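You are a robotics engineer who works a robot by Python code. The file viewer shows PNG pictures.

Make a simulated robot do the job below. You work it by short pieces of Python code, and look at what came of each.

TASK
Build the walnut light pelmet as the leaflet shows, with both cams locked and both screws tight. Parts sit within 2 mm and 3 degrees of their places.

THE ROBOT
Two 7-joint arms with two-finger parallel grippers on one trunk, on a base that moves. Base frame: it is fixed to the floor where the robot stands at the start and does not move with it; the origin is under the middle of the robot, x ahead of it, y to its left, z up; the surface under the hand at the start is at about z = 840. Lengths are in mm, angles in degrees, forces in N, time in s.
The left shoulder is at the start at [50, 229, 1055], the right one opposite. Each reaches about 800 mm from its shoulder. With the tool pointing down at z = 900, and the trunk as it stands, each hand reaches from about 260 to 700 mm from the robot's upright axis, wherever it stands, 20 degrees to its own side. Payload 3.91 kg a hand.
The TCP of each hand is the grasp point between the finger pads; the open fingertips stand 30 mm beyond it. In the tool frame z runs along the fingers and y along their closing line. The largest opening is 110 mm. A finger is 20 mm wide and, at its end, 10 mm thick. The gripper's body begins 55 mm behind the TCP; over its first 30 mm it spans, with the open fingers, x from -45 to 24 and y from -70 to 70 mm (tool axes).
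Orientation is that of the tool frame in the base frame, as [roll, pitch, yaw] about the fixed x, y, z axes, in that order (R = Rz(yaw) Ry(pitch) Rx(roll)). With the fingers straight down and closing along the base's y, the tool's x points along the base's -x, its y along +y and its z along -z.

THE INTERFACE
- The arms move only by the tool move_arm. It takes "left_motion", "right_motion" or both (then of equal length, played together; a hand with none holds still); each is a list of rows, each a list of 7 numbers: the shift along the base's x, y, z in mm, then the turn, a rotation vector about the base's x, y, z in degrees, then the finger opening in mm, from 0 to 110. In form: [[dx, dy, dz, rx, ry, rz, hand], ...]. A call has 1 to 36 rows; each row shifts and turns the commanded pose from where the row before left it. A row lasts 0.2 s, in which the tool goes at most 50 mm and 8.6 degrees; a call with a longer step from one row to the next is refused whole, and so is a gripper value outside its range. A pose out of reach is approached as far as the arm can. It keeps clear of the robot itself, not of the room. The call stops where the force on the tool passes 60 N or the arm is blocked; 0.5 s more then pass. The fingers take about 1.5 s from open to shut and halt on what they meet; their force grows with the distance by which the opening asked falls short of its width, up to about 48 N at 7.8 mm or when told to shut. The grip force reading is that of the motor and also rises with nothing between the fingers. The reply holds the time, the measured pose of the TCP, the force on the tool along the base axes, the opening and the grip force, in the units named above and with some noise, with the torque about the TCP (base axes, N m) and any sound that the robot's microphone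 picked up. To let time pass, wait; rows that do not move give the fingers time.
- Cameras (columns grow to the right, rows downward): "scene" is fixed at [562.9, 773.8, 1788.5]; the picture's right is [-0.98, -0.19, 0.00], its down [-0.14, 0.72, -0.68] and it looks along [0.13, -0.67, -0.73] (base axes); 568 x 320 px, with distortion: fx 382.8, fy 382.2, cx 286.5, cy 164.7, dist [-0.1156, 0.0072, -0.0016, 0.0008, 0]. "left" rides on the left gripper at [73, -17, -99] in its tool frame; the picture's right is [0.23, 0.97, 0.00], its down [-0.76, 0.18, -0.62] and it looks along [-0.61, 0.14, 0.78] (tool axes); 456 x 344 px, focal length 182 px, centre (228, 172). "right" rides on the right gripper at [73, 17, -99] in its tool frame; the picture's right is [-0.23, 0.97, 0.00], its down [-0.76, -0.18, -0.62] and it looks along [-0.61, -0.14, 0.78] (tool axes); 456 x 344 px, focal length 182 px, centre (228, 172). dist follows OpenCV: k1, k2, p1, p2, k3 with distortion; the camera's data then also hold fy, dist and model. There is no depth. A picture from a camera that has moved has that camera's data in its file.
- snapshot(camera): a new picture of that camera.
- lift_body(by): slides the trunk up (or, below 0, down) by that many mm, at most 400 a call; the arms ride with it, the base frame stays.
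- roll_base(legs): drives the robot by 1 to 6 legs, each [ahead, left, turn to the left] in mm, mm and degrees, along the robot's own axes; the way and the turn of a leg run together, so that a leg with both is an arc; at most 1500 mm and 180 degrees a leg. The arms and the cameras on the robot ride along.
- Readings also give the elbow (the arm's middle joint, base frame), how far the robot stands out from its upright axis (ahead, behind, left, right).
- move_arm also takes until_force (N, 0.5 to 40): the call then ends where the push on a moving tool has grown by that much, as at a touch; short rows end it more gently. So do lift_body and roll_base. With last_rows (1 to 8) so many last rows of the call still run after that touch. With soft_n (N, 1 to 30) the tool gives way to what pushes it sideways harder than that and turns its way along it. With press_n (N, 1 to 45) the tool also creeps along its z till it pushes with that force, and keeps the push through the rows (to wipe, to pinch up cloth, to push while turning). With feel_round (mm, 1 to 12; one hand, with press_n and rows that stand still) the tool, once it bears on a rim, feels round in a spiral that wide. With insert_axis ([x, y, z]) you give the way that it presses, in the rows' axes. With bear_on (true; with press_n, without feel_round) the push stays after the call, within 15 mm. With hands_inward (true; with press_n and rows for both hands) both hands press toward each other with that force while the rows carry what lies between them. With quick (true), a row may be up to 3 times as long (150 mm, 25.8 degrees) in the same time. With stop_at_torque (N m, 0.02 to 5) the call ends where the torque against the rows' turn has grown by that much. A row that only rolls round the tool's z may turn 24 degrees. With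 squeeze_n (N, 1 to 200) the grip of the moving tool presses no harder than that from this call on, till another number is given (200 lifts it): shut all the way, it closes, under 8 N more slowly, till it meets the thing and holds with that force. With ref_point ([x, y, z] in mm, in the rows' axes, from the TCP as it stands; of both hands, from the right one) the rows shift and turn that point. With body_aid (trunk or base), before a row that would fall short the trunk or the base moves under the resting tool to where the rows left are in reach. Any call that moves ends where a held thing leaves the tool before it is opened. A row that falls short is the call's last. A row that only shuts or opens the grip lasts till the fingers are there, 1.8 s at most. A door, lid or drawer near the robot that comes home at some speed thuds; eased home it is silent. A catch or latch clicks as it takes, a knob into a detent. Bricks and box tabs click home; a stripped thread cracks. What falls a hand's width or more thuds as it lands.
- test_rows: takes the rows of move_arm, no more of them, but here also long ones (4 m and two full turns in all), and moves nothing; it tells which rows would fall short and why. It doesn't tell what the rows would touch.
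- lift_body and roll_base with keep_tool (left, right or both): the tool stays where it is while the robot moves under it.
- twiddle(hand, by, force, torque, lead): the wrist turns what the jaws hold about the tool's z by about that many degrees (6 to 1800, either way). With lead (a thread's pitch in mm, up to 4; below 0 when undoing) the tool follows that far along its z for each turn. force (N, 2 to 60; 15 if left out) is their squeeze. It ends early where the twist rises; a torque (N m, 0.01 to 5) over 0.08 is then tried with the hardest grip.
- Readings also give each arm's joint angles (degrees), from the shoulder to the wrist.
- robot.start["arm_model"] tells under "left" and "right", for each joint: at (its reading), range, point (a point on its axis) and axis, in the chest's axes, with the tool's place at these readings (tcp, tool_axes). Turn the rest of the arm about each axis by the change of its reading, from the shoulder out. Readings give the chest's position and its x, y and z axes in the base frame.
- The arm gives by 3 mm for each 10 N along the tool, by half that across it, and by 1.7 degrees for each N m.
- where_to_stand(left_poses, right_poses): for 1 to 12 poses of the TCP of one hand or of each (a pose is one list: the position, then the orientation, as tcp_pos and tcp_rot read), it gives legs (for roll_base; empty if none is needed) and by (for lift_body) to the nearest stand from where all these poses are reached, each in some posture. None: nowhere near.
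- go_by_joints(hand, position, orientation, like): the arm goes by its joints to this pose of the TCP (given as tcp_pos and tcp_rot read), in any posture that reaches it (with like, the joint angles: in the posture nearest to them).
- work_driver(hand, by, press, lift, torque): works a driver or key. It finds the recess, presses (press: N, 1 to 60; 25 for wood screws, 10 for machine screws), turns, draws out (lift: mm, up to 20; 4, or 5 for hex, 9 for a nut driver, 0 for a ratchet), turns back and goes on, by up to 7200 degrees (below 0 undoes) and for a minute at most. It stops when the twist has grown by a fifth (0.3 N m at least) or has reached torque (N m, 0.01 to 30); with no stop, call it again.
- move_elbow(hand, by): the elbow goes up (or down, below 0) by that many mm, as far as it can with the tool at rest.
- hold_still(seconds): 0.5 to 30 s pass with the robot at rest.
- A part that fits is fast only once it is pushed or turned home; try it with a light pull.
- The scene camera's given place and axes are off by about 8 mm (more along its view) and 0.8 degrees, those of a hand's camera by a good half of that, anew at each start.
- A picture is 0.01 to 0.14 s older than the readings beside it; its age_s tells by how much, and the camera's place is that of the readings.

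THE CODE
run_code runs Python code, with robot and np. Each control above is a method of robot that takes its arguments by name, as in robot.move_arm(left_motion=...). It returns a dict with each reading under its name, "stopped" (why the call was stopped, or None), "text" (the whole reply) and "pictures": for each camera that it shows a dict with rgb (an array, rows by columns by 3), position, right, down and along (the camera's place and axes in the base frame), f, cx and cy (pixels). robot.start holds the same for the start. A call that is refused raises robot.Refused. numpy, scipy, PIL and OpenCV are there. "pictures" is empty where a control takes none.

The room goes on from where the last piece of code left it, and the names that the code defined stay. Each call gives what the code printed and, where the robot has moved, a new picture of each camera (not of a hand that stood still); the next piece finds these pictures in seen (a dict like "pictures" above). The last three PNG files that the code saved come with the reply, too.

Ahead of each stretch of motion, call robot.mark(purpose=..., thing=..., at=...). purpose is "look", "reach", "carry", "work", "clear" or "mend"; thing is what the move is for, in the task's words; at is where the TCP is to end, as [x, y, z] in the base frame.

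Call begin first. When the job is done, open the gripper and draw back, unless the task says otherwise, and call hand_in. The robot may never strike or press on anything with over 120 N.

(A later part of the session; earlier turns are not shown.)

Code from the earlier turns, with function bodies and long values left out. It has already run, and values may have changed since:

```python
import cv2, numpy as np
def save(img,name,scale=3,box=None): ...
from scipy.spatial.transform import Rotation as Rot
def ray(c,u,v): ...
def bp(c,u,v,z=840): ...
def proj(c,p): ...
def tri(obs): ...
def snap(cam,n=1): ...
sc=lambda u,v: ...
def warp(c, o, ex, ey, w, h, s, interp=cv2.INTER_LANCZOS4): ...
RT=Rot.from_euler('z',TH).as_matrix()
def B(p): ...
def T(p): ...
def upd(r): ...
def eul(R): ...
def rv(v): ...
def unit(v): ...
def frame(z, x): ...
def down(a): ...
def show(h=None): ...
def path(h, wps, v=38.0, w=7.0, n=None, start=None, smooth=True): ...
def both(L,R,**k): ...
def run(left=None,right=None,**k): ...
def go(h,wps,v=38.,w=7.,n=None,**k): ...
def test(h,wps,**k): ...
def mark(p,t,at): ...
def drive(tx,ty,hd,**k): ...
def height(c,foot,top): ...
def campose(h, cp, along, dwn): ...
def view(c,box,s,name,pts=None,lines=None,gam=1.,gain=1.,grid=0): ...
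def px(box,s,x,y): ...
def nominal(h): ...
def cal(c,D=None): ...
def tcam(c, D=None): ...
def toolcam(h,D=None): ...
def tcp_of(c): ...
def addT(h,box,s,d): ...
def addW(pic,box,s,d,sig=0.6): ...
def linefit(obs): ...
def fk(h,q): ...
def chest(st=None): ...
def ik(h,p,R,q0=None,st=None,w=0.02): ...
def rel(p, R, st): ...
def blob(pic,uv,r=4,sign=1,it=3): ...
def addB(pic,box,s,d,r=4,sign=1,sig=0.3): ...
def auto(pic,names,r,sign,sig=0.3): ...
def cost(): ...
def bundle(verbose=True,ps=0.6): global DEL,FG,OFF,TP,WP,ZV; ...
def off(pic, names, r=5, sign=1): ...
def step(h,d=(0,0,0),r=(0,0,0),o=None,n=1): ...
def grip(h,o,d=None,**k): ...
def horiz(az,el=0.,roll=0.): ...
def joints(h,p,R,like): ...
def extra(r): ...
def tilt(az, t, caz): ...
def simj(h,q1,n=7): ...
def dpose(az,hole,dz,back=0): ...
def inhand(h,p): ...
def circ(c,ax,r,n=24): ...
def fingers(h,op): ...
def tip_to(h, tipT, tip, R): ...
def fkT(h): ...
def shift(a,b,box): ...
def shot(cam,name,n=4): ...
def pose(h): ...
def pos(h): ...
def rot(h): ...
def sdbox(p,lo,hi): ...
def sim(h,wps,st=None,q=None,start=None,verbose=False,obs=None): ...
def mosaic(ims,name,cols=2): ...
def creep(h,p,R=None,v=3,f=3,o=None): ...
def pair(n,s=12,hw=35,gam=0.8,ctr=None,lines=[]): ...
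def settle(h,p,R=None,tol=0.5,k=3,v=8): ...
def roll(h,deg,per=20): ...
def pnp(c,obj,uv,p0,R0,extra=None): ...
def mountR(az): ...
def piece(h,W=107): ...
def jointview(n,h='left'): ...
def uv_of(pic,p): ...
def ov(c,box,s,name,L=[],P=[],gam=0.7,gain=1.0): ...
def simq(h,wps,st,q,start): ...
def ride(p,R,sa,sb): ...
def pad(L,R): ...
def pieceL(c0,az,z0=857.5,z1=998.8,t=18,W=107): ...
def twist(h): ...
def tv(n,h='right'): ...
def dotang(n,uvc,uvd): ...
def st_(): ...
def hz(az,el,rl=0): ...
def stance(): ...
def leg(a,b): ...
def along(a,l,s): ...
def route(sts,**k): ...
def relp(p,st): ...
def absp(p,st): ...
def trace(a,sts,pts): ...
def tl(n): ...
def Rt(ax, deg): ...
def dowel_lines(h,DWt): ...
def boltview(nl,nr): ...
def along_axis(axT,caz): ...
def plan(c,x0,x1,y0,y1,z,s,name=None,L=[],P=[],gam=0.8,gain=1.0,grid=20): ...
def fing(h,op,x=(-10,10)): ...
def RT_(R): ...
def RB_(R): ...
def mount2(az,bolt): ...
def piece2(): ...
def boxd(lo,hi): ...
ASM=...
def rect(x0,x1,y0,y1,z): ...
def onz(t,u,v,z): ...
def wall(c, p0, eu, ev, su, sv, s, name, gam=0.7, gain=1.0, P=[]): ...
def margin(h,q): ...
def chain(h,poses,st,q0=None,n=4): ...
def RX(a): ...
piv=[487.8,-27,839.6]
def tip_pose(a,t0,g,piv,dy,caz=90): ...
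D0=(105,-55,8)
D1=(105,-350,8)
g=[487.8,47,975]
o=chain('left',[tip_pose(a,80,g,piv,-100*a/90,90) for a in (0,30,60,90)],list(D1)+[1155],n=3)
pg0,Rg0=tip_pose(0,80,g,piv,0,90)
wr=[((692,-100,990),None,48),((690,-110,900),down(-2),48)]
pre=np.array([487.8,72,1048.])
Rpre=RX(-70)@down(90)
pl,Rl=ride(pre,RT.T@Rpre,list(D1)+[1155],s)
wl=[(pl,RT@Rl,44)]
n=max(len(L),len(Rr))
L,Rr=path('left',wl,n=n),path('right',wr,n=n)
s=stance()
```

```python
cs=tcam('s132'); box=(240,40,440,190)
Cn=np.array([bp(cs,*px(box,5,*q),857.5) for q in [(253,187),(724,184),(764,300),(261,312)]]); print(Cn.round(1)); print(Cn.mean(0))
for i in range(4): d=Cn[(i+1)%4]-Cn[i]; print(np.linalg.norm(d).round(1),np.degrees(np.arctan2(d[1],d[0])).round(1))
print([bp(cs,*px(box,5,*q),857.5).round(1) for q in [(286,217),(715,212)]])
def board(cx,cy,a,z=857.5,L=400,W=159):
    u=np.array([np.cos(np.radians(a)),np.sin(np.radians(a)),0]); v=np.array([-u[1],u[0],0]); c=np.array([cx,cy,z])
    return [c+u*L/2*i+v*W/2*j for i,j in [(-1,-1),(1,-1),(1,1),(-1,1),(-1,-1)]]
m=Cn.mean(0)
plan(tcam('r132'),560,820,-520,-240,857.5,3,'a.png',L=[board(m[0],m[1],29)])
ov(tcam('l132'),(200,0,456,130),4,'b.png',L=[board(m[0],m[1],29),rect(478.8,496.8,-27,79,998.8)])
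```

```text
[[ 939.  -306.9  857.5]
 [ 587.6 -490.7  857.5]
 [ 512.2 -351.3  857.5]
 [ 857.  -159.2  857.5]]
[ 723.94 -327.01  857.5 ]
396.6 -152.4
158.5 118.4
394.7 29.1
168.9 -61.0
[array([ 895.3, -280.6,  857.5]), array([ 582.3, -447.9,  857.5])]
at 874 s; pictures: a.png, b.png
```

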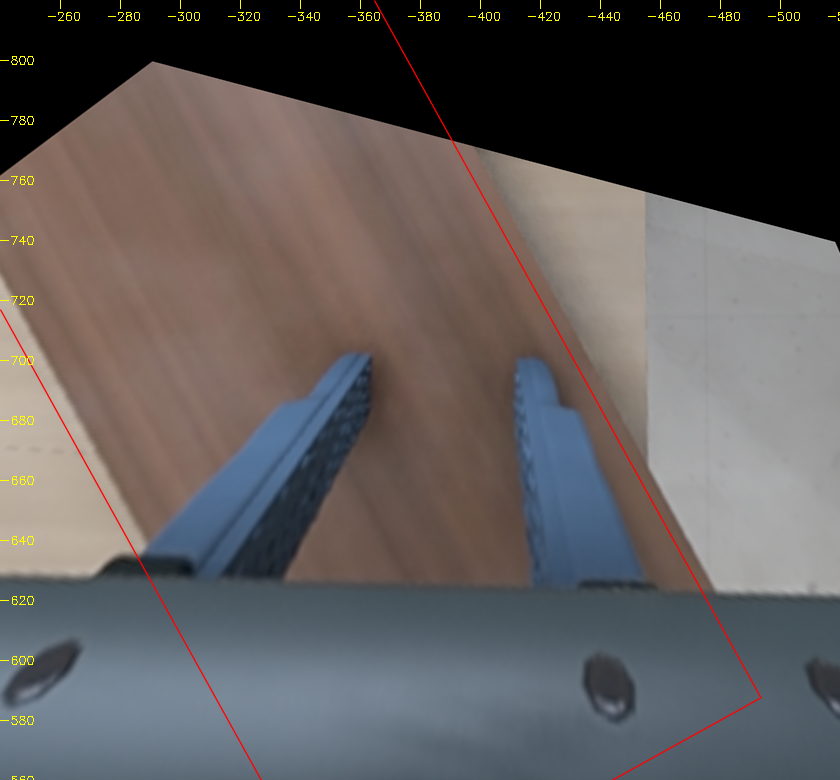

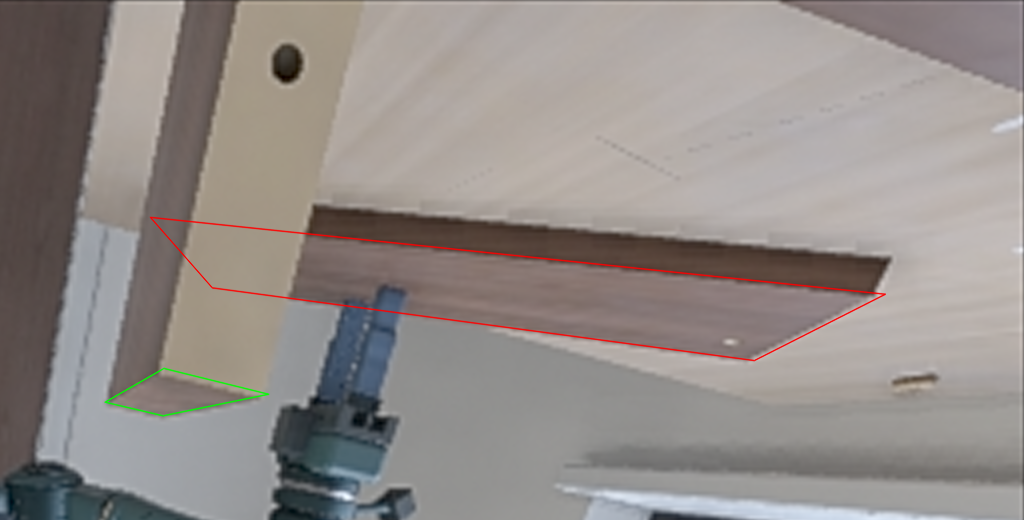

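```python
def pushsim(c,a,hx,y0,y1,half=60,mu=0.45,cc=112,hx1=None):
    c=np.array(c,float); a=np.radians(a); N=int(abs(y1-y0)*4); hx1=hx if hx1 is None else hx1
    for k in range(N):
        f=k/N; y=y0+(y1-y0)*f; x=hx+(hx1-hx)*f; vh=np.array([hx1-hx,y1-y0])/N
        for sgn in (1,-1):
            p=np.array([x+sgn*half,y-10]); u=np.array([np.cos(a),np.sin(a)]); n=np.array([-u[1],u[0]])
            r=p-c; pen=79.5-r@n
            if pen>0:
                M=np.eye(2)+np.outer([-r[1],r[0]],[-r[1],r[0]])/cc**2
                want=-n*pen+u*(vh@u); F=np.linalg.solve(M,want); fn=-F@n; ft=F@u
                if fn<=0 or abs(ft)>mu*fn:
                    d=-n+u*mu*np.sign(ft); F=d*pen/(-(M@d)@n)
                c+=F; a+=(r[0]*F[1]-r[1]*F[0])/cc**2
    return c.round(1),round(np.degrees(a),1)
for hx in (740,760,775,790):
    print(hx,[pushsim((724,-332),29,hx,-140,-334,mu=m) for m in (0.3,0.5,0.9)],[pushsim((724,-332),29,hx,-140,-280)])
D2=(181,-336,28)
o=chain('left',[(pre,Rpre)]+[tip_pose(a,80,g,piv,-100*a/90,90) for a in (0,30,60,90)],list(D2)+[1158],n=3)
print([ (np.round(x[0]).astype(int).tolist(),x[1],x[2].round().tolist()) for x in o])
o=chain('right',[((765,-150,920),down(-60)),((765,-150,874),down(-90)),((765,-334,874),down(-90))],list(D2)+[1158],n=3)
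print([ (np.round(x[0]).astype(int).tolist(),x[1],x[2].round().tolist()) for x in o])
```

```text
740 [(array([ 718.2, -423.3]), np.float64(-0.1)), (array([ 704.2, -426.8]), np.float64(2.1)), (array([ 683.3, -435.1]), np.float64(5.6))] [(array([ 719.6, -387.4]), np.float64(11.6))]
760 [(array([ 720.3, -423.3]), np.float64(-0.1)), (array([ 705.4, -423.3]), np.float64(-0.1)), (array([ 681.3, -426.5]), np.float64(1.3))] [(array([ 718.2, -384.8]), np.float64(8.2))]
775 [(array([ 720.8, -423.3]), np.float64(-0.1)), (array([ 707.4, -423.2]), np.float64(-0.6)), (array([ 682. , -422.9]), np.float64(-0.6))] [(array([ 717.5, -382.4]), np.float64(6.2))]
790 [(array([ 719.4, -423. ]), np.float64(-1.3)), (array([ 707.5, -422.5]), np.float64(-2.1)), (array([ 683.5, -421.6]), np.float64(-2.1))] [(array([ 717.1, -379.8]), np.float64(4.4))]
[([76, 50, -75, 71, -30, 98, 88], 0.0, [194.0, 187.0, 1111.0]), ([65, 47, -75, 68, -26, 96, 79], 0.0, [199.0, 175.0, 1066.0]), ([78, 49, -82, 101, -51, 72, 106], 0.0, [205.0, 185.0, 1115.0]), ([92, 27, -94, 113, -78, 70, 145], 0.0, [310.0, 133.0, 1166.0]), ([97, -7, -105, 101, -89, 83, 169], 0.0, [413.0, -17.0, 1188.0])]
[([76, 11, -69, 51, 68, -95, -56], 0.0, [618.0, -412.0, 1092.0]), ([72, 10, -68, 48, 64, -91, -28], 0.0, [610.0, -408.0, 1068.0]), ([62, 44, -64, 85, 70, -93, -27], 0.0, [614.0, -594.0, 1054.0])]
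at 874 s; pictures: none, as the robot has not moved
```

```python
mark('mend','top board',(762,-150,874))
s=list(stance())+[1158]
pr,Rr_=ride([762,-152,935],RT.T@down(-90),list(D2)+[1158],s); print(pr)
p=T(pos('right'))
wr=[((p[0],p[1]-3,915),None,48),(pr,RT@Rr_,110)]
sim('right',wr,obs=ASM)
go('right',wr,w=8)
r=route([D2],keep_tool='left')
show()
shot('right','r133'); shot('scene','s133')
plan(tcam('r133'),600,920,-420,-100,857.5,2.6,'a.png',L=[board(724,-332,29)])
```

```text
[ 710.81 -366.79  935.  ]
right end q [ 76.09  11.95 -66.46  53.34  66.66 -97.7  -25.02] el [ 487.86 -565.99 1092.75] err 0 near: {}
left T [ 482.9    84.88 1046.7 ] z [0.012, -0.939, -0.343] x [-0.002, 0.343, -0.939] op 43.8 gf 0.1 F [0.77 0.22 0.9 ] M [0.01, -0.01, -0.02]
    j [74.6, 51.5, -72.8, 70.7, -30.8, 99.8, 87.9] elbow [ 187.97  188.43 1105.2 ]
right T [ 763.88 -148.86  934.25] z [0.001, 0.005, -1.0] x [0.008, -1.0, -0.005] op 108.4 gf 0.1 F [ 0.4   0.43 -0.4 ] M [0.02, -0.02, -0.02]
    j [75.3, 12.1, -65.0, 54.0, 65.4, -98.2, -25.4] elbow [ 623.43 -411.05 1088.5 ]
base T [ 183.9  -337.45] hd 28.6 chest z 1158.0 t 881.2 stopped None
at 881 s; pictures: scene, right, a.png
```

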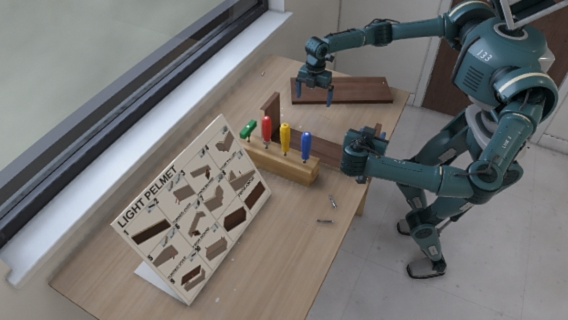

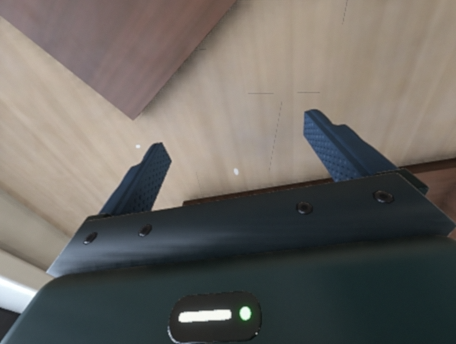

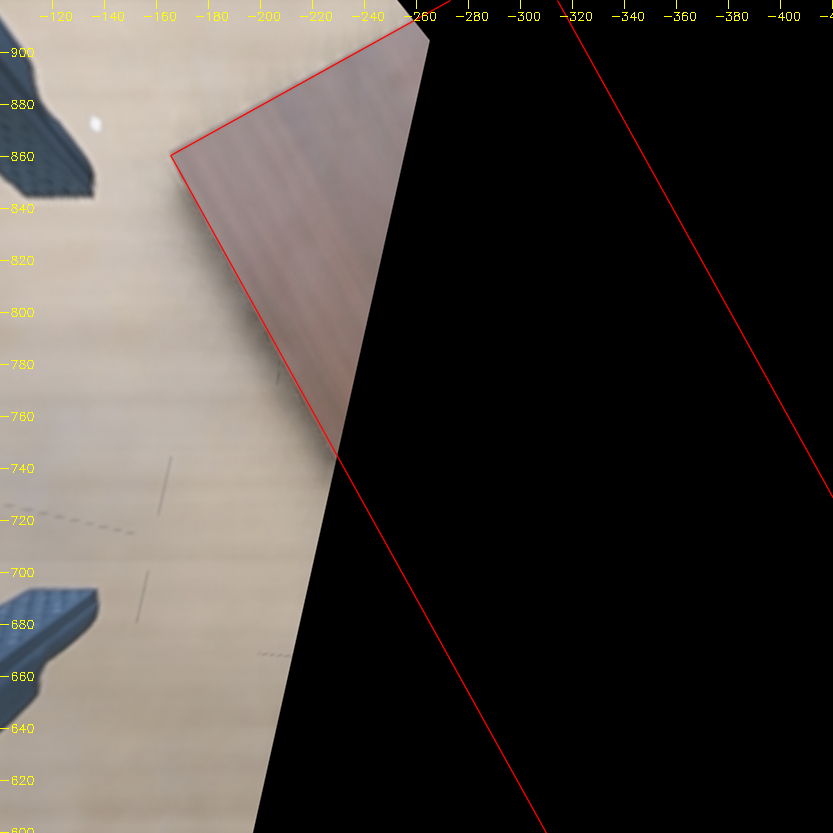

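```python
mark('carry','top board',(762,-334,875))
go('right',[((762,-153,885),down(-90),110),((762,-160,875.5),None,110),((762,-310,875.5),None,110)],v=14)
show('right')
shot('right','r134'); shot('scene','s134')
ov(tcam('s134'),(240,40,440,190),5,'b.png',L=[board(712,-400,0),rect(461,1113,-462,813,839.6)])
plan(tcam('r134'),620,900,-470,-250,857.5,3,'a.png',L=[board(712,-400,0)])
```

```text
right T [ 760.52 -311.09  875.49] z [0.004, -0.0, -1.0] x [0.006, -1.0, 0.0] op 108.4 gf 0.1 F [0.04 2.72 1.2 ] M [0.06, -0.12, 0.16]
    j [61.1, 40.6, -62.4, 84.2, 67.6, -94.9, -25.0] elbow [ 617.67 -578.08 1046.5 ]
base T [ 183.81 -337.48] hd 28.5 chest z 1158.1 t 885.0 stopped None
at 885 s; pictures: scene, right, b.png, a.png
```

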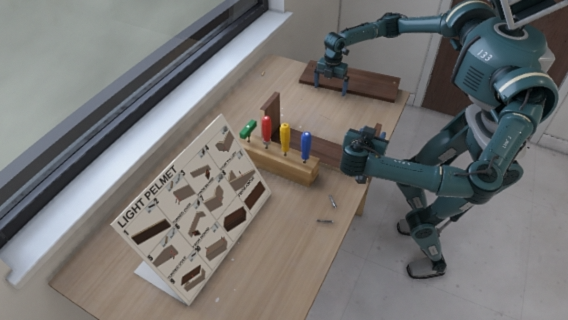

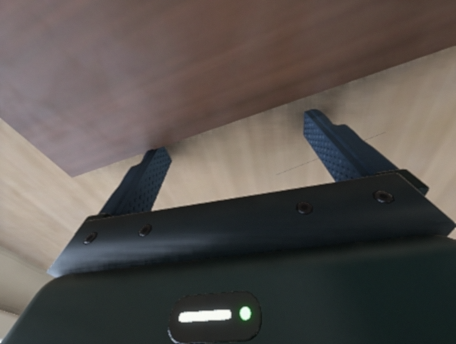

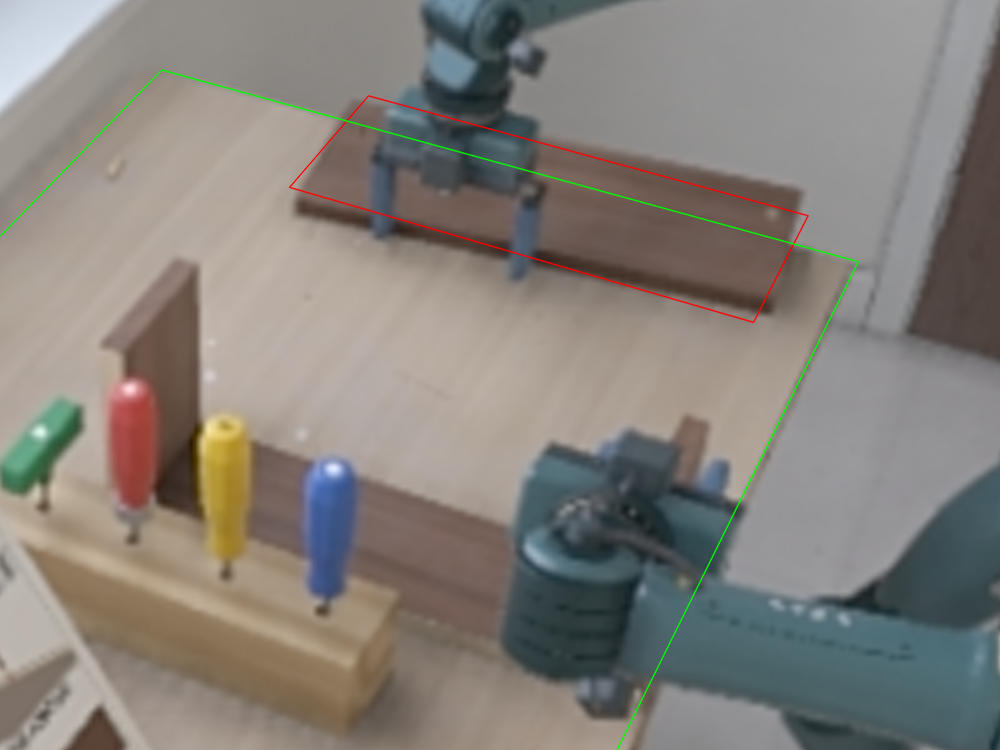

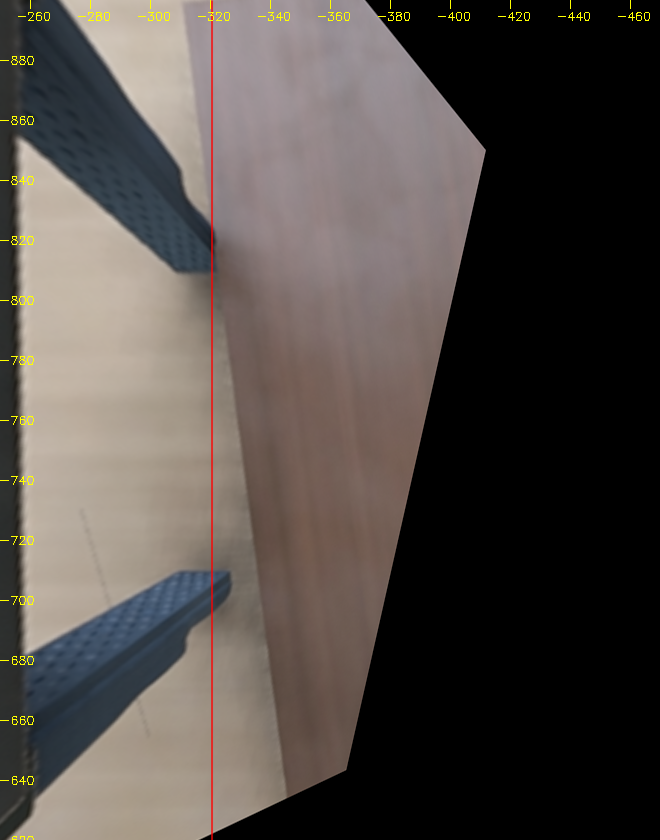

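```python
print(pushsim((711.4,-416.5),7.7,761,-310,-336,hx1=776,cc=125,mu=0.6))
go('right',[((775,-336,875.5),None,110)],v=8)
shot('right','r135')
plan(tcam('r135'),620,940,-470,-250,857.5,3,'a.png',L=[board(712,-425,0)])
show('right')
```

```text
(array([ 715.7, -428.2]), np.float64(1.4))
right T [ 776.32 -336.99  876.06] z [0.003, -0.002, -1.0] x [0.003, -1.0, 0.002] op 108.3 gf 0.1 F [0.44 1.69 0.8 ] M [0.02, -0.05, 0.09]
    j [60.6, 43.5, -61.5, 82.8, 68.3, -94.3, -28.8] elbow [ 614.69 -591.03 1051.6 ]
base T [ 183.81 -337.48] hd 28.5 chest z 1158.1 t 886.4 stopped None
at 886 s; pictures: scene, right, a.png
```

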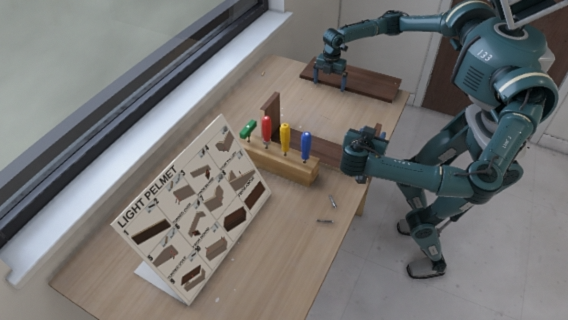

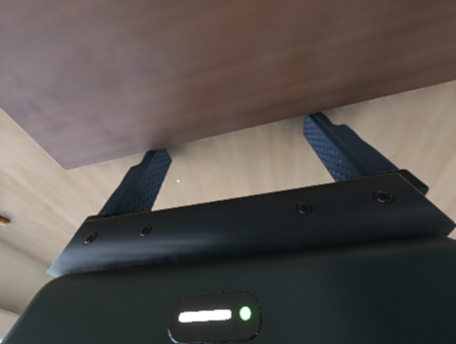

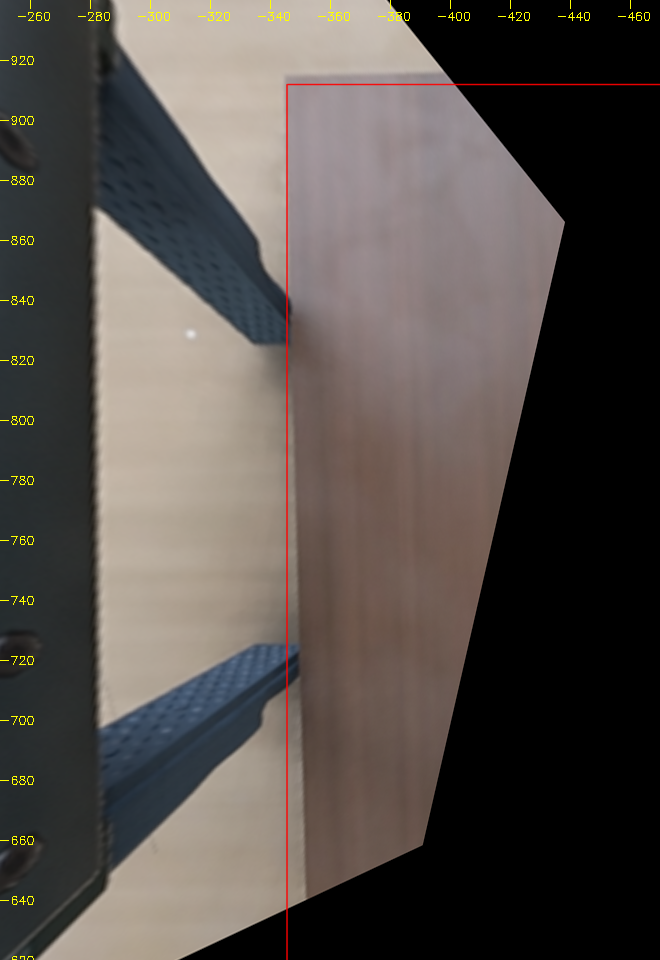

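```python
mark('reach','right end piece',g)
p=T(pos('right'))
wr=[(p+np.array([0,7,30]),None,100),((770,-400,1020),down(-90),50)]
pg0,Rg0=tip_pose(0,78,g,piv,0,90)
wl=[((487.8,66,1015),RX(-75)@down(90),44),(pg0,Rg0,40)]
L,Rr=path('left',wl,v=16),path('right',wr); n=max(len(L),len(Rr)); L,Rr=path('left',wl,v=16,n=n),path('right',wr,n=n)
run(left=L,right=Rr)
show()
shot('left','l136'); shot('right','r136')
def pieceface(x,y0,y1,z0,z1): return [[x,y0,z0],[x,y1,z0],[x,y1,z1],[x,y0,z1],[x,y0,z0]]
ov(tcam('l136'),(120,0,340,220),4,'a.png',L=[[[478.8,79,857.5],[478.8,79,998.8],[496.8,79,998.8],[496.8,79,857.5]]])
ov(tcam('r136'),(0,0,456,230),2.4,'b.png',L=[rect(466.8,866.8,-27,79,857.5)])
```

```text
left T [487.88  46.8  976.  ] z [0.002, -0.977, -0.213] x [0.001, 0.213, -0.977] op 40.5 gf 0.2 F [-0.31 -0.72 -0.3 ] M [-0.05, -0.0, 0.01]
    j [64.3, 47.7, -73.6, 70.2, -28.2, 94.9, 80.0] elbow [ 196.85  176.23 1067.1 ]
right T [ 769.82 -400.66 1018.55] z [0.003, -0.001, -1.0] x [-0.007, -1.0, 0.001] op 50.0 gf 0.1 F [-0.17  0.58 -0.3 ] M [-0.04, 0.01, -0.01]
    j [77.2, 56.2, -62.8, 92.3, 83.1, -106.6, -28.2] elbow [ 615.79 -644.68 1123.1 ]
base T [ 183.81 -337.48] hd 28.6 chest z 1158.1 t 888.3 stopped None
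at 888 s; pictures: scene, right, left, a.png, b.png
```

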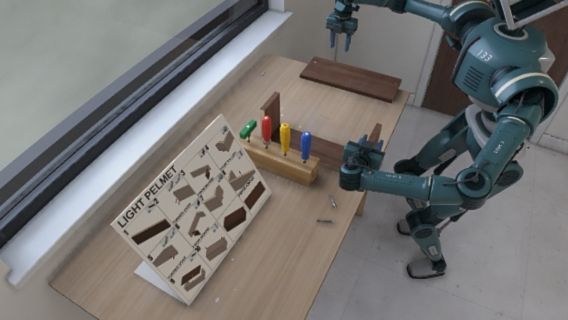

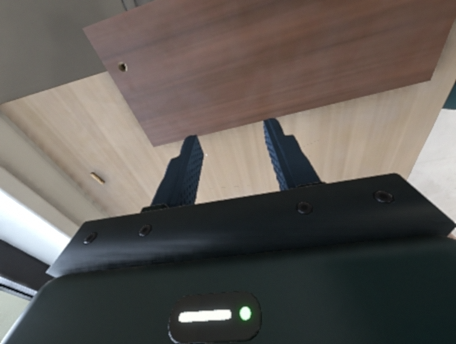

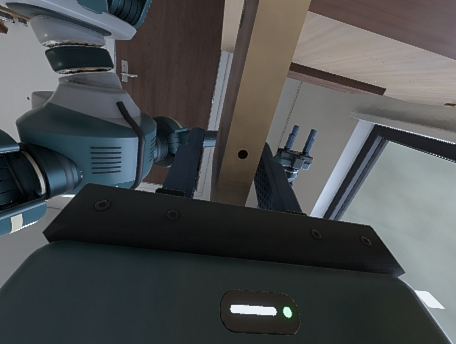

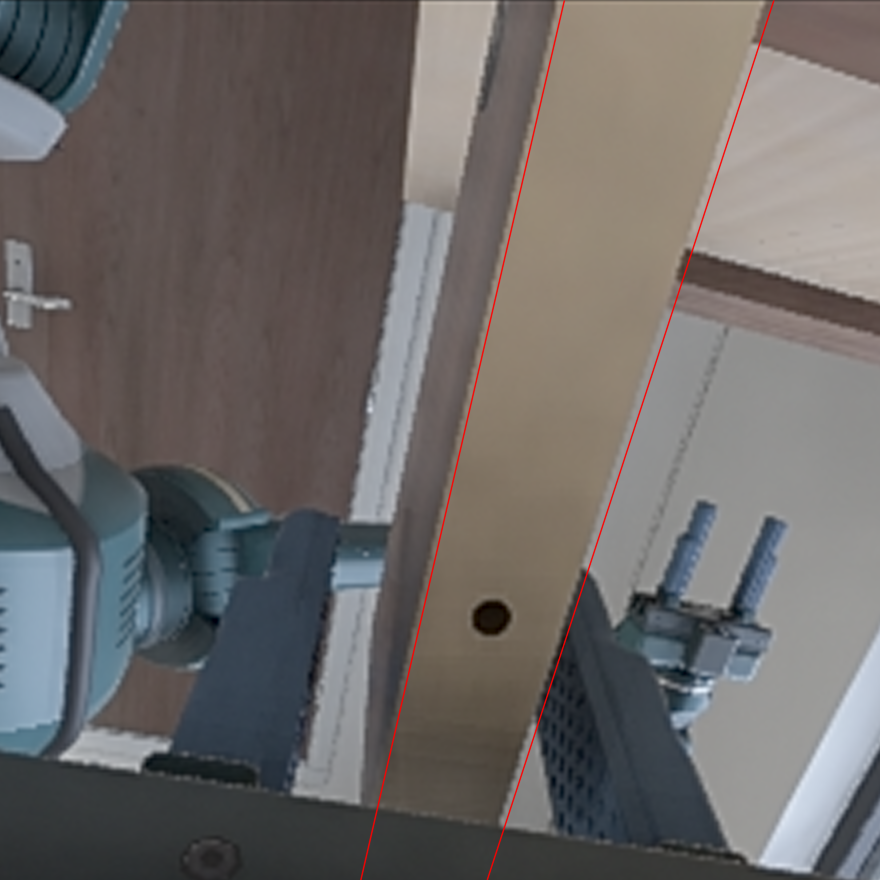

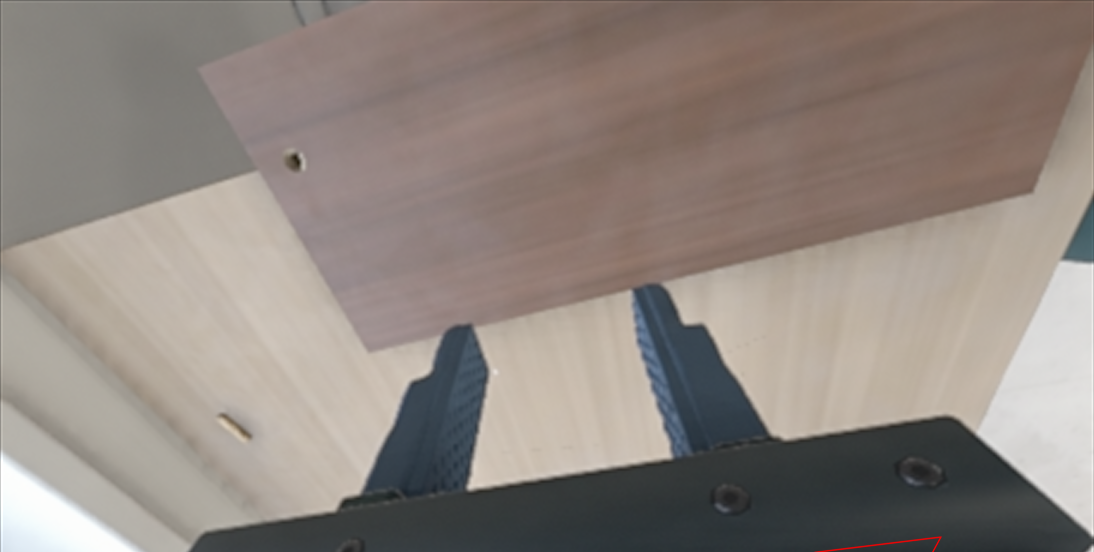

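```python
def onplane(c,u,v,ax,val):
    o,d=ray(c,u,v); return o+d*(val-o[ax])/d[ax]
print('pilot',onplane(tcam('l136'),*px((120,0,340,220),4,491,617),1,79))
print('pilot l132',onplane(tcam('l132'),*px((200,0,456,130),4,287,63),1,79))
c=tcam('r136'); bx=(0,0,456,230)
for q in [(198,68),(370,352),(1033,191),(294,161)]: print(bp(c,*px(bx,2.4,*q),857.5).round(1))
print('dowel',[bp(c,*px(bx,2.4,*q),843.6).round(1) for q in [(221,416),(249,439)]])
grip('left',0,squeeze_n=200)
show('left')
g1=T(pos('left')); R1=rot('left'); piv=np.array([g1[0],-27,839.6])
def tipw(a,dy,lift=1.2):
    Q=Rot.from_euler('x',a,degrees=True).as_matrix()
    return (piv+Q@(g1-piv)+np.array([0,dy,lift]),RX(a)@R1,0)
wt=[tipw(a,-90*min(a/70,1)) for a in np.arange(5,86,5)]
rows=path('left',wt,v=22,w=4.5); print(len(rows))
print(robot.test_rows(left_motion=path('left',wt+[tipw(90,-90,0)],v=22,w=4.5))['text'])
sim('left',wt+[tipw(90,-90,0)])
```

```text
pilot [487.06  79.   954.14]
pilot l132 [487.14  79.   955.23]
[ 916.8 -504.4  857.5]
[ 912.1 -346.   857.5]
[ 515.9 -355.6  857.5]
[ 895.4 -460.2  857.5]
dowel [array([1067.5, -312.3,  843.6]), array([1061.6, -285.1,  843.6])]
left T [488.67  47.21 975.92] z [0.004, -0.977, -0.214] x [-0.0, 0.214, -0.977] op 17.7 gf 48.0 F [0.3  2.17 0.  ] M [-0.01, 0.01, 0.14]
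    j [64.3, 47.9, -73.6, 70.2, -28.2, 94.8, 80.1] elbow [ 193.08  179.51 1064.9 ]
base T [ 183.81 -337.48] hd 28.6 chest z 1158.1 t 889.0 stopped None
21
every row is in reach
left end q [  96.37   -6.9  -105.46  101.72  -89.56   84.96  169.22] el [ 412.08  -16.38 1186.71] err 0 near: {}
at 889 s; pictures: scene, left
```

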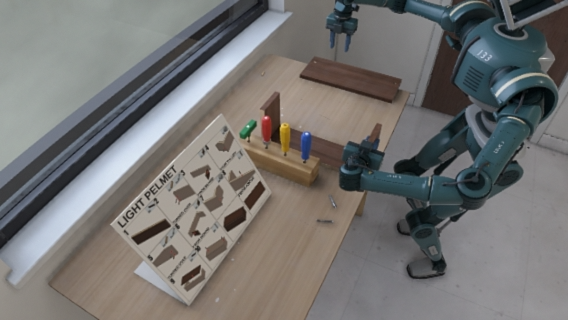

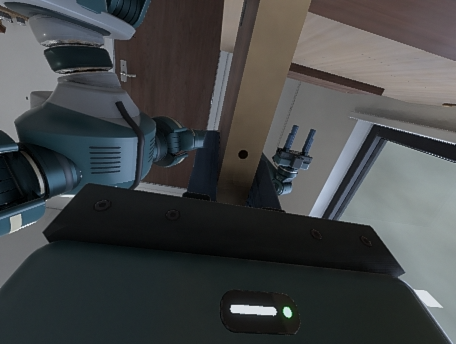

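```python
mark('carry','pelmet (fascia with end pieces)',tipw(90,-90,0)[0])
run(left=rows)
show('left')
shot('scene','s137'); shot('right','r137'); shot('left','l137')
ov(tcam('s137'),(240,40,440,190),5,'b.png',L=[rect(467.5,867.5,-135,-117,946)])
ov(tcam('l137'),(0,0,456,230),2.4,'a.png')
```

```text
left T [ 486.55 -245.3   925.93] z [-0.002, 0.132, -0.991] x [-0.014, 0.991, 0.132] op 17.7 gf 47.8 F [-1.5   1.23 -1.4 ] M [0.27, 0.08, 0.31]
    j [97.3, -2.4, -104.1, 104.7, -88.0, 81.7, 168.7] elbow [ 407.47    7.15 1193.5 ]
base T [ 183.81 -337.48] hd 28.6 chest z 1159.7 t 893.5 stopped None
at 894 s; pictures: scene, left, b.png, a.png
```

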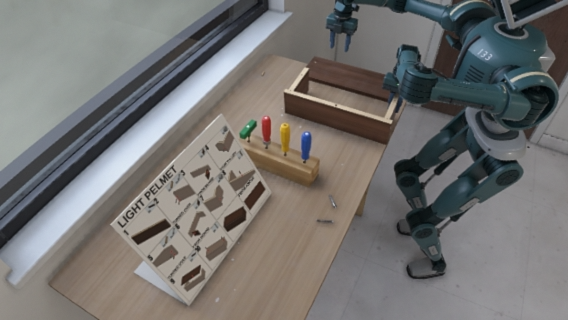

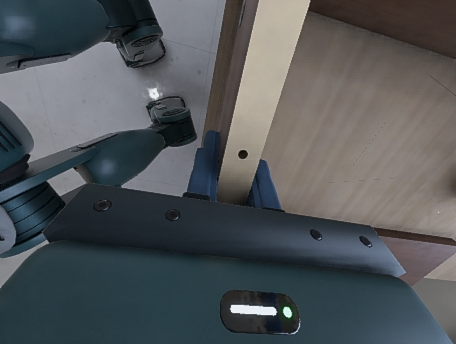

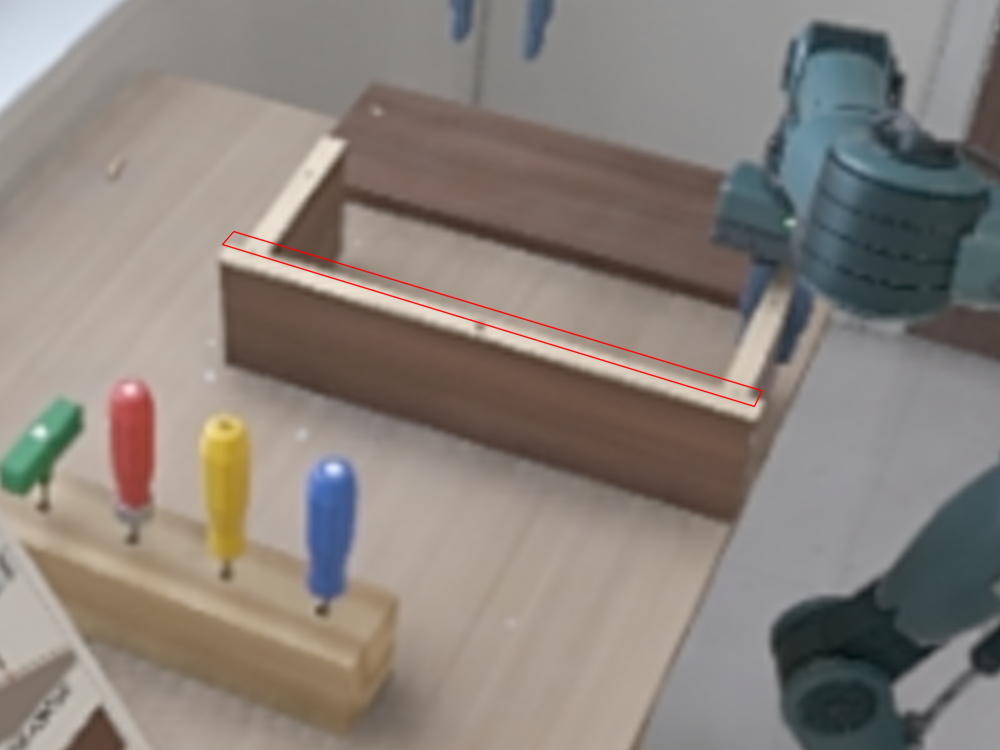

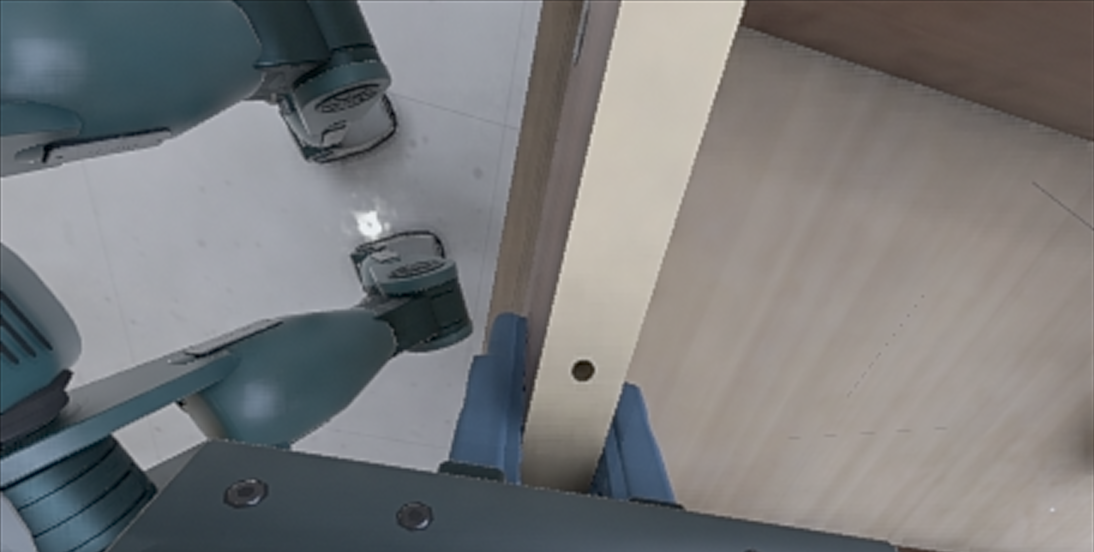

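```python
pe,Re,_=tipw(90,-90,-0.8)
go('left',[(pe,Re,0)],v=4,w=1.5,until_force=8)
show('left')
mark('clear','pelmet (fascia with end pieces)',(480,-230,1030))
grip('left',42)
show('left')
```

```text
left T [ 490.34 -252.69  915.99] z [-0.001, 0.207, -0.978] x [-0.004, 0.978, 0.207] op 17.7 gf 48.1 F [-2.93  2.89  6.3 ] M [0.2, 0.04, 0.43]
    j [97.1, -7.0, -106.1, 101.3, -88.5, 83.9, 169.1] elbow [ 412.87  -13.46 1192.5 ]
base T [ 183.87 -337.35] hd 28.6 chest z 1160.6 t 895.0 stopped None
left T [ 490.61 -252.91  916.1 ] z [-0.001, 0.207, -0.978] x [-0.005, 0.978, 0.207] op 41.7 gf 0.0 F [0.34 1.35 0.4 ] M [0.02, -0.0, 0.04]
    j [97.1, -6.9, -106.1, 101.3, -88.5, 83.8, 169.3] elbow [ 412.87  -13.46 1192.5 ]
base T [ 183.81 -337.48] hd 28.6 chest z 1160.5 t 896.2 stopped None
at 896 s; pictures: scene, left
```

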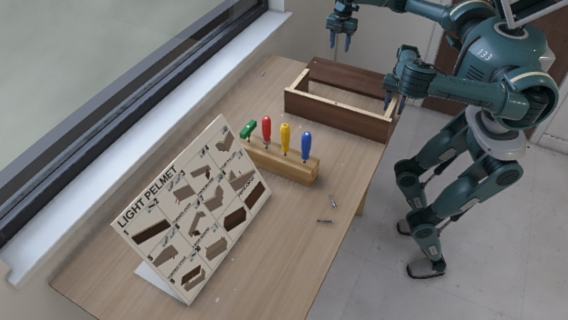

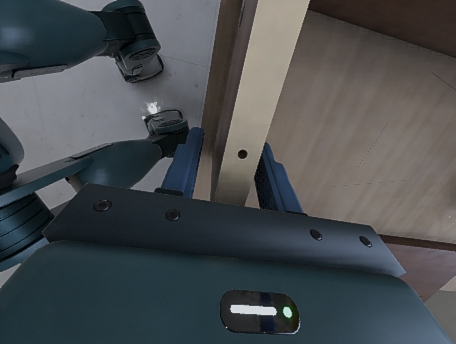

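```python
sl=lambda x,z:[[x,y,z] for y in np.arange(-700,600,25)]
def vis(c,l): return [p for p in l if (np.array(p)-c['position'])@c['along']>40]
Ls=[sl(1118,920),sl(1118,890),sl(1165,839.6),sl(1113,839.6)]
c=tcam('r136'); ov(c,(0,90,150,260),5,'a.png',L=[vis(c,l) for l in Ls])
c=tcam('l132'); ov(c,(320,60,456,200),6,'b.png',L=[vis(c,l) for l in Ls])
c=tcam('s137'); ov(c,(190,0,330,120),7,'c.png',L=[vis(c,l) for l in Ls])
```

```text
at 896 s; pictures: a.png, b.png, c.png
```

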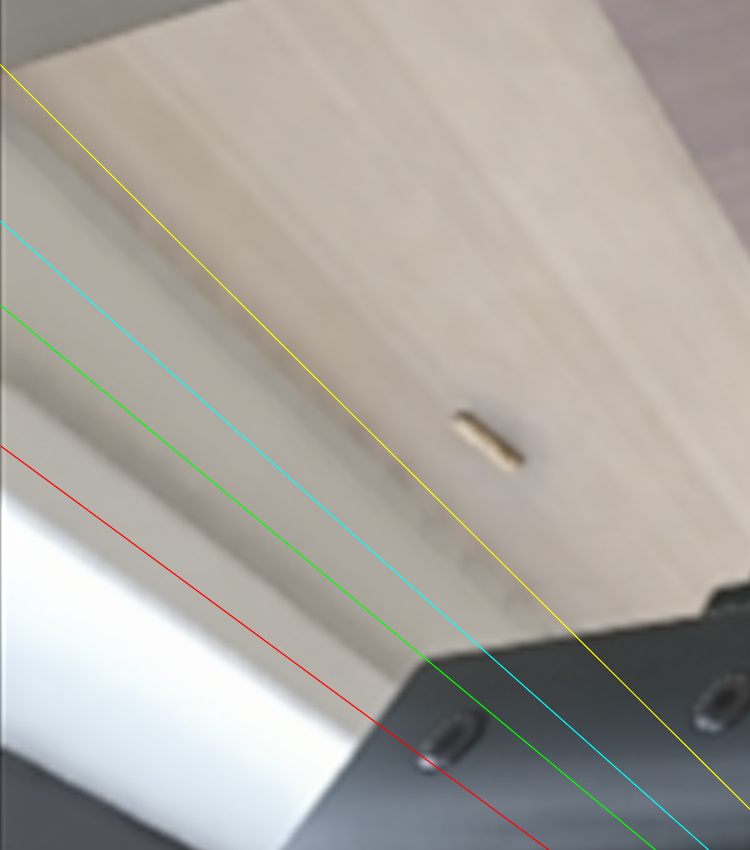

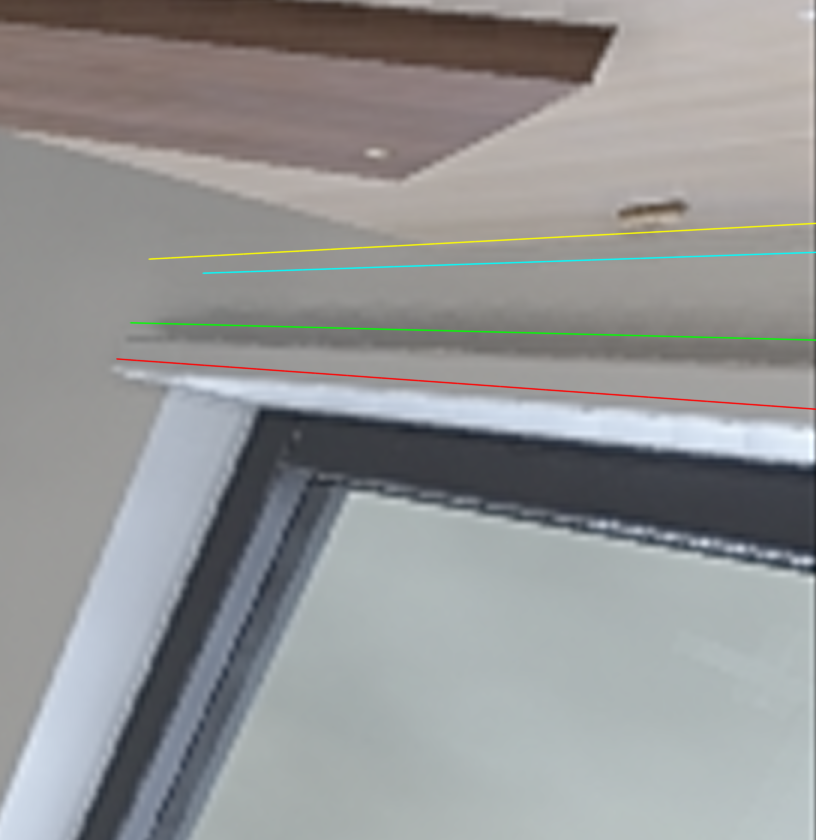

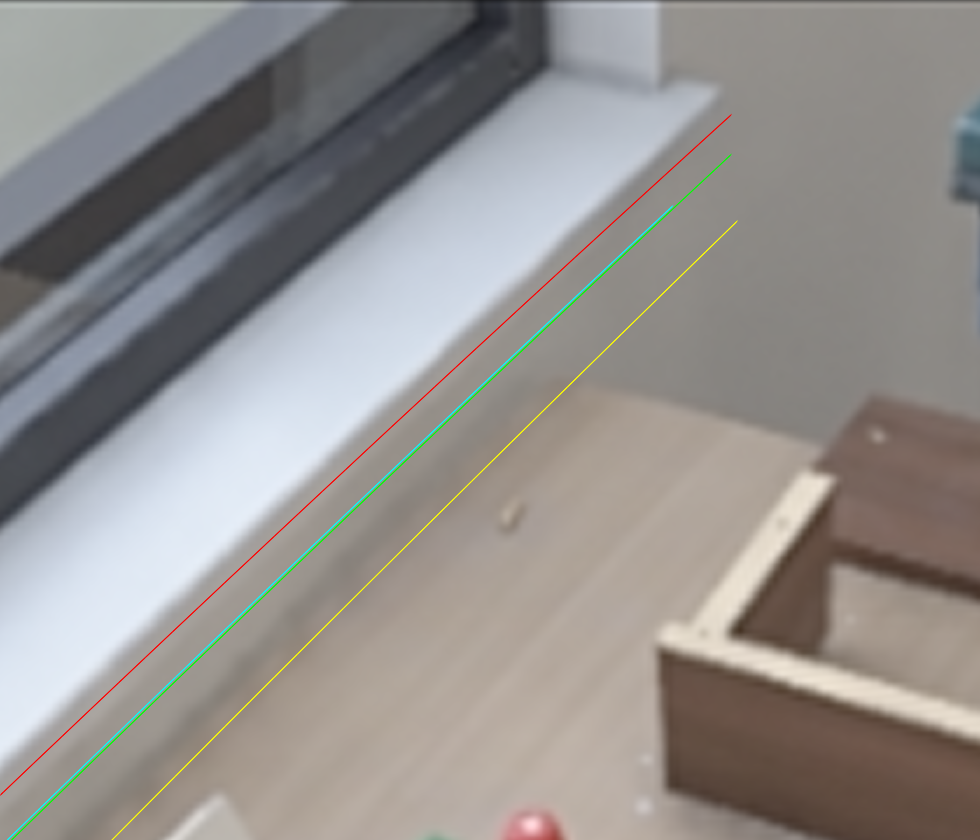

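```python
def line_xz(obs):
    A=[];b=[]
    for c,u,v in obs:
        o,d=ray(c,u,v); n=np.array([d[2],-d[0]]); n/=np.linalg.norm(n); A.append(n); b.append(n@o[[0,2]])
    A=np.array(A);b=np.array(b); x=np.linalg.lstsq(A,b,rcond=None)[0]; return x.round(1),(A@x-b).round(1)
ra=lambda x,y:(tcam('r136'),*px((0,90,150,260),5,x,y)); lb=lambda x,y:(tcam('l132'),*px((320,60,456,200),6,x,y)); sc=lambda x,y:(tcam('s137'),*px((190,0,330,120),7,x,y))
print('top edge',line_xz([ra(0,488),ra(355,745),lb(400,396),lb(800,424),sc(720,90),sc(380,412),sc(0,758)]))
print('bottom edge',line_xz([ra(0,378),ra(400,683),lb(400,350),lb(800,366)]))
```

```text
top edge (array([1130.,  926.]), array([-2.9, -1.6,  2.7, -0.4,  4.5, -2.3,  0.3]))
bottom edge (array([1123.7,  901.3]), array([ 1. , -1. ,  0.4, -0.4]))
at 896 s; pictures: none, as the robot has not moved
```

```python
E1=(600,-738,60); sE1=list(E1)+[1160]
ASM={'pieceR':boxd([481,-277,839],[499,-135,946]),'pieceL':boxd([841,-277,839],[859,-135,946]),'fascia':boxd([470,-135,839],[870,-117,946]),'board':boxd([516,-514,839],[917,-345,858]),'sill':boxd([1125,-740,898],[1250,900,931])}
s=list(stance())+[1160]
pr,Rr_=ride([1000,-345,1020],RT.T@down(-78),sE1,s)
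RW=tilt(0,32,180); pw=np.array([545,-126,1035.])
pl,Rl=ride(pw,RT.T@RW,sE1,s); print(pr,pl)
p=T(pos('left'))
wl=[(p+np.array([0,-12,85]),None,42),(pl,RT@Rl,60)]
wr=[(pr,RT@Rr_,66)]
ql=sim('left',wl,obs=ASM); qr=sim('right',wr,obs=ASM)
trace(stance(),[(200,-690,40),E1],[relp(pr,s),relp(pl,s)])
# later poses from E1
q=sim('right',[((1044,-311,870),down(-78),66)],st=sE1,q=qr,start=(B([1000,-345,1020]),down(-78),66),obs=ASM)
```

```text
[ 729.98 -210.43 1020.  ] [ 455.72  213.55 1035.  ]
left end q [ 95.64  72.32 -90.72  91.05 -66.5   70.77 135.95] el [  78.52  195.42 1171.35] err 0 near: {}
right end q [  81.44   26.57  -66.76   78.02   78.02 -107.11    6.09] el [ 644.73 -486.23 1125.81] err 0 near: {}
[ 181. -426.   31.] [[720.0, -272.0], [425.0, 138.0]]
[ 183. -514.   34.] [[714.0, -333.0], [399.0, 61.0]]
[ 189. -602.   37.] [[711.0, -395.0], [376.0, -17.0]]
[ 200. -690.   40.] [[710.0, -458.0], [358.0, -96.0]]
[ 298. -715.   45.] [[786.0, -439.0], [403.0, -110.0]]
[ 398. -731.   50.] [[860.0, -414.0], [450.0, -119.0]]
[ 499. -739.   55.] [[932.0, -383.0], [497.0, -125.0]]
[ 600. -738.   60.] [[1000.0, -345.0], [545.0, -126.0]]
right end q [ 71.39  21.12 -72.64  57.53  69.88 -89.21  -8.08] el [1045.86 -611.49 1071.16] err 0 near: {'hand-wall': (6, 3), 'hand-sill': (11, 3)}
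at 896 s; pictures: none, as the robot has not moved
```

```python
L,Rr=path('left',wl),path('right',wr); n=max(len(L),len(Rr)); L,Rr=path('left',wl,n=n),path('right',wr,n=n)
run(left=L,right=Rr)
mark('reach','dowel',(1044,-311,870))
r=route([(200,-690,40),E1])
show()
shot('right','r138'); shot('left','l138'); shot('scene','s138')
plan(tcam('r138'),980,1140,-400,-220,843.6,5,'a.png',L=[[[1067.5,-312.3,0],[1061.6,-285.1,0]]])
plan(tcam('l138'),440,900,-320,-80,946,2.2,'b.png',L=[rect(470,870,-135,-117,946)])
```

```text
left T [ 529.55 -131.89 1033.73] z [0.53, 0.007, -0.848] x [-0.848, 0.013, -0.53] op 60.2 gf 0.2 F [-0.37  0.2  -0.2 ] M [0.02, -0.01, 0.01]
    j [95.6, 73.5, -89.5, 92.6, -67.1, 71.3, 136.3] elbow [ 211.72 -342.44 1163.6 ]
right T [ 985.23 -346.27 1022.12] z [-0.004, -0.003, -1.0] x [0.217, -0.976, 0.002] op 66.1 gf 0.0 F [0.11 0.34 1.1 ] M [-0.01, 0.02, 0.0]
    j [85.4, 26.9, -71.6, 77.2, 82.4, -105.0, 5.9] elbow [1061.02 -627.32 1135.1 ]
base T [ 583.91 -740.89] hd 59.8 chest z 1152.6 t 906.5 stopped None
at 907 s; pictures: scene, right, left, a.png, b.png
```

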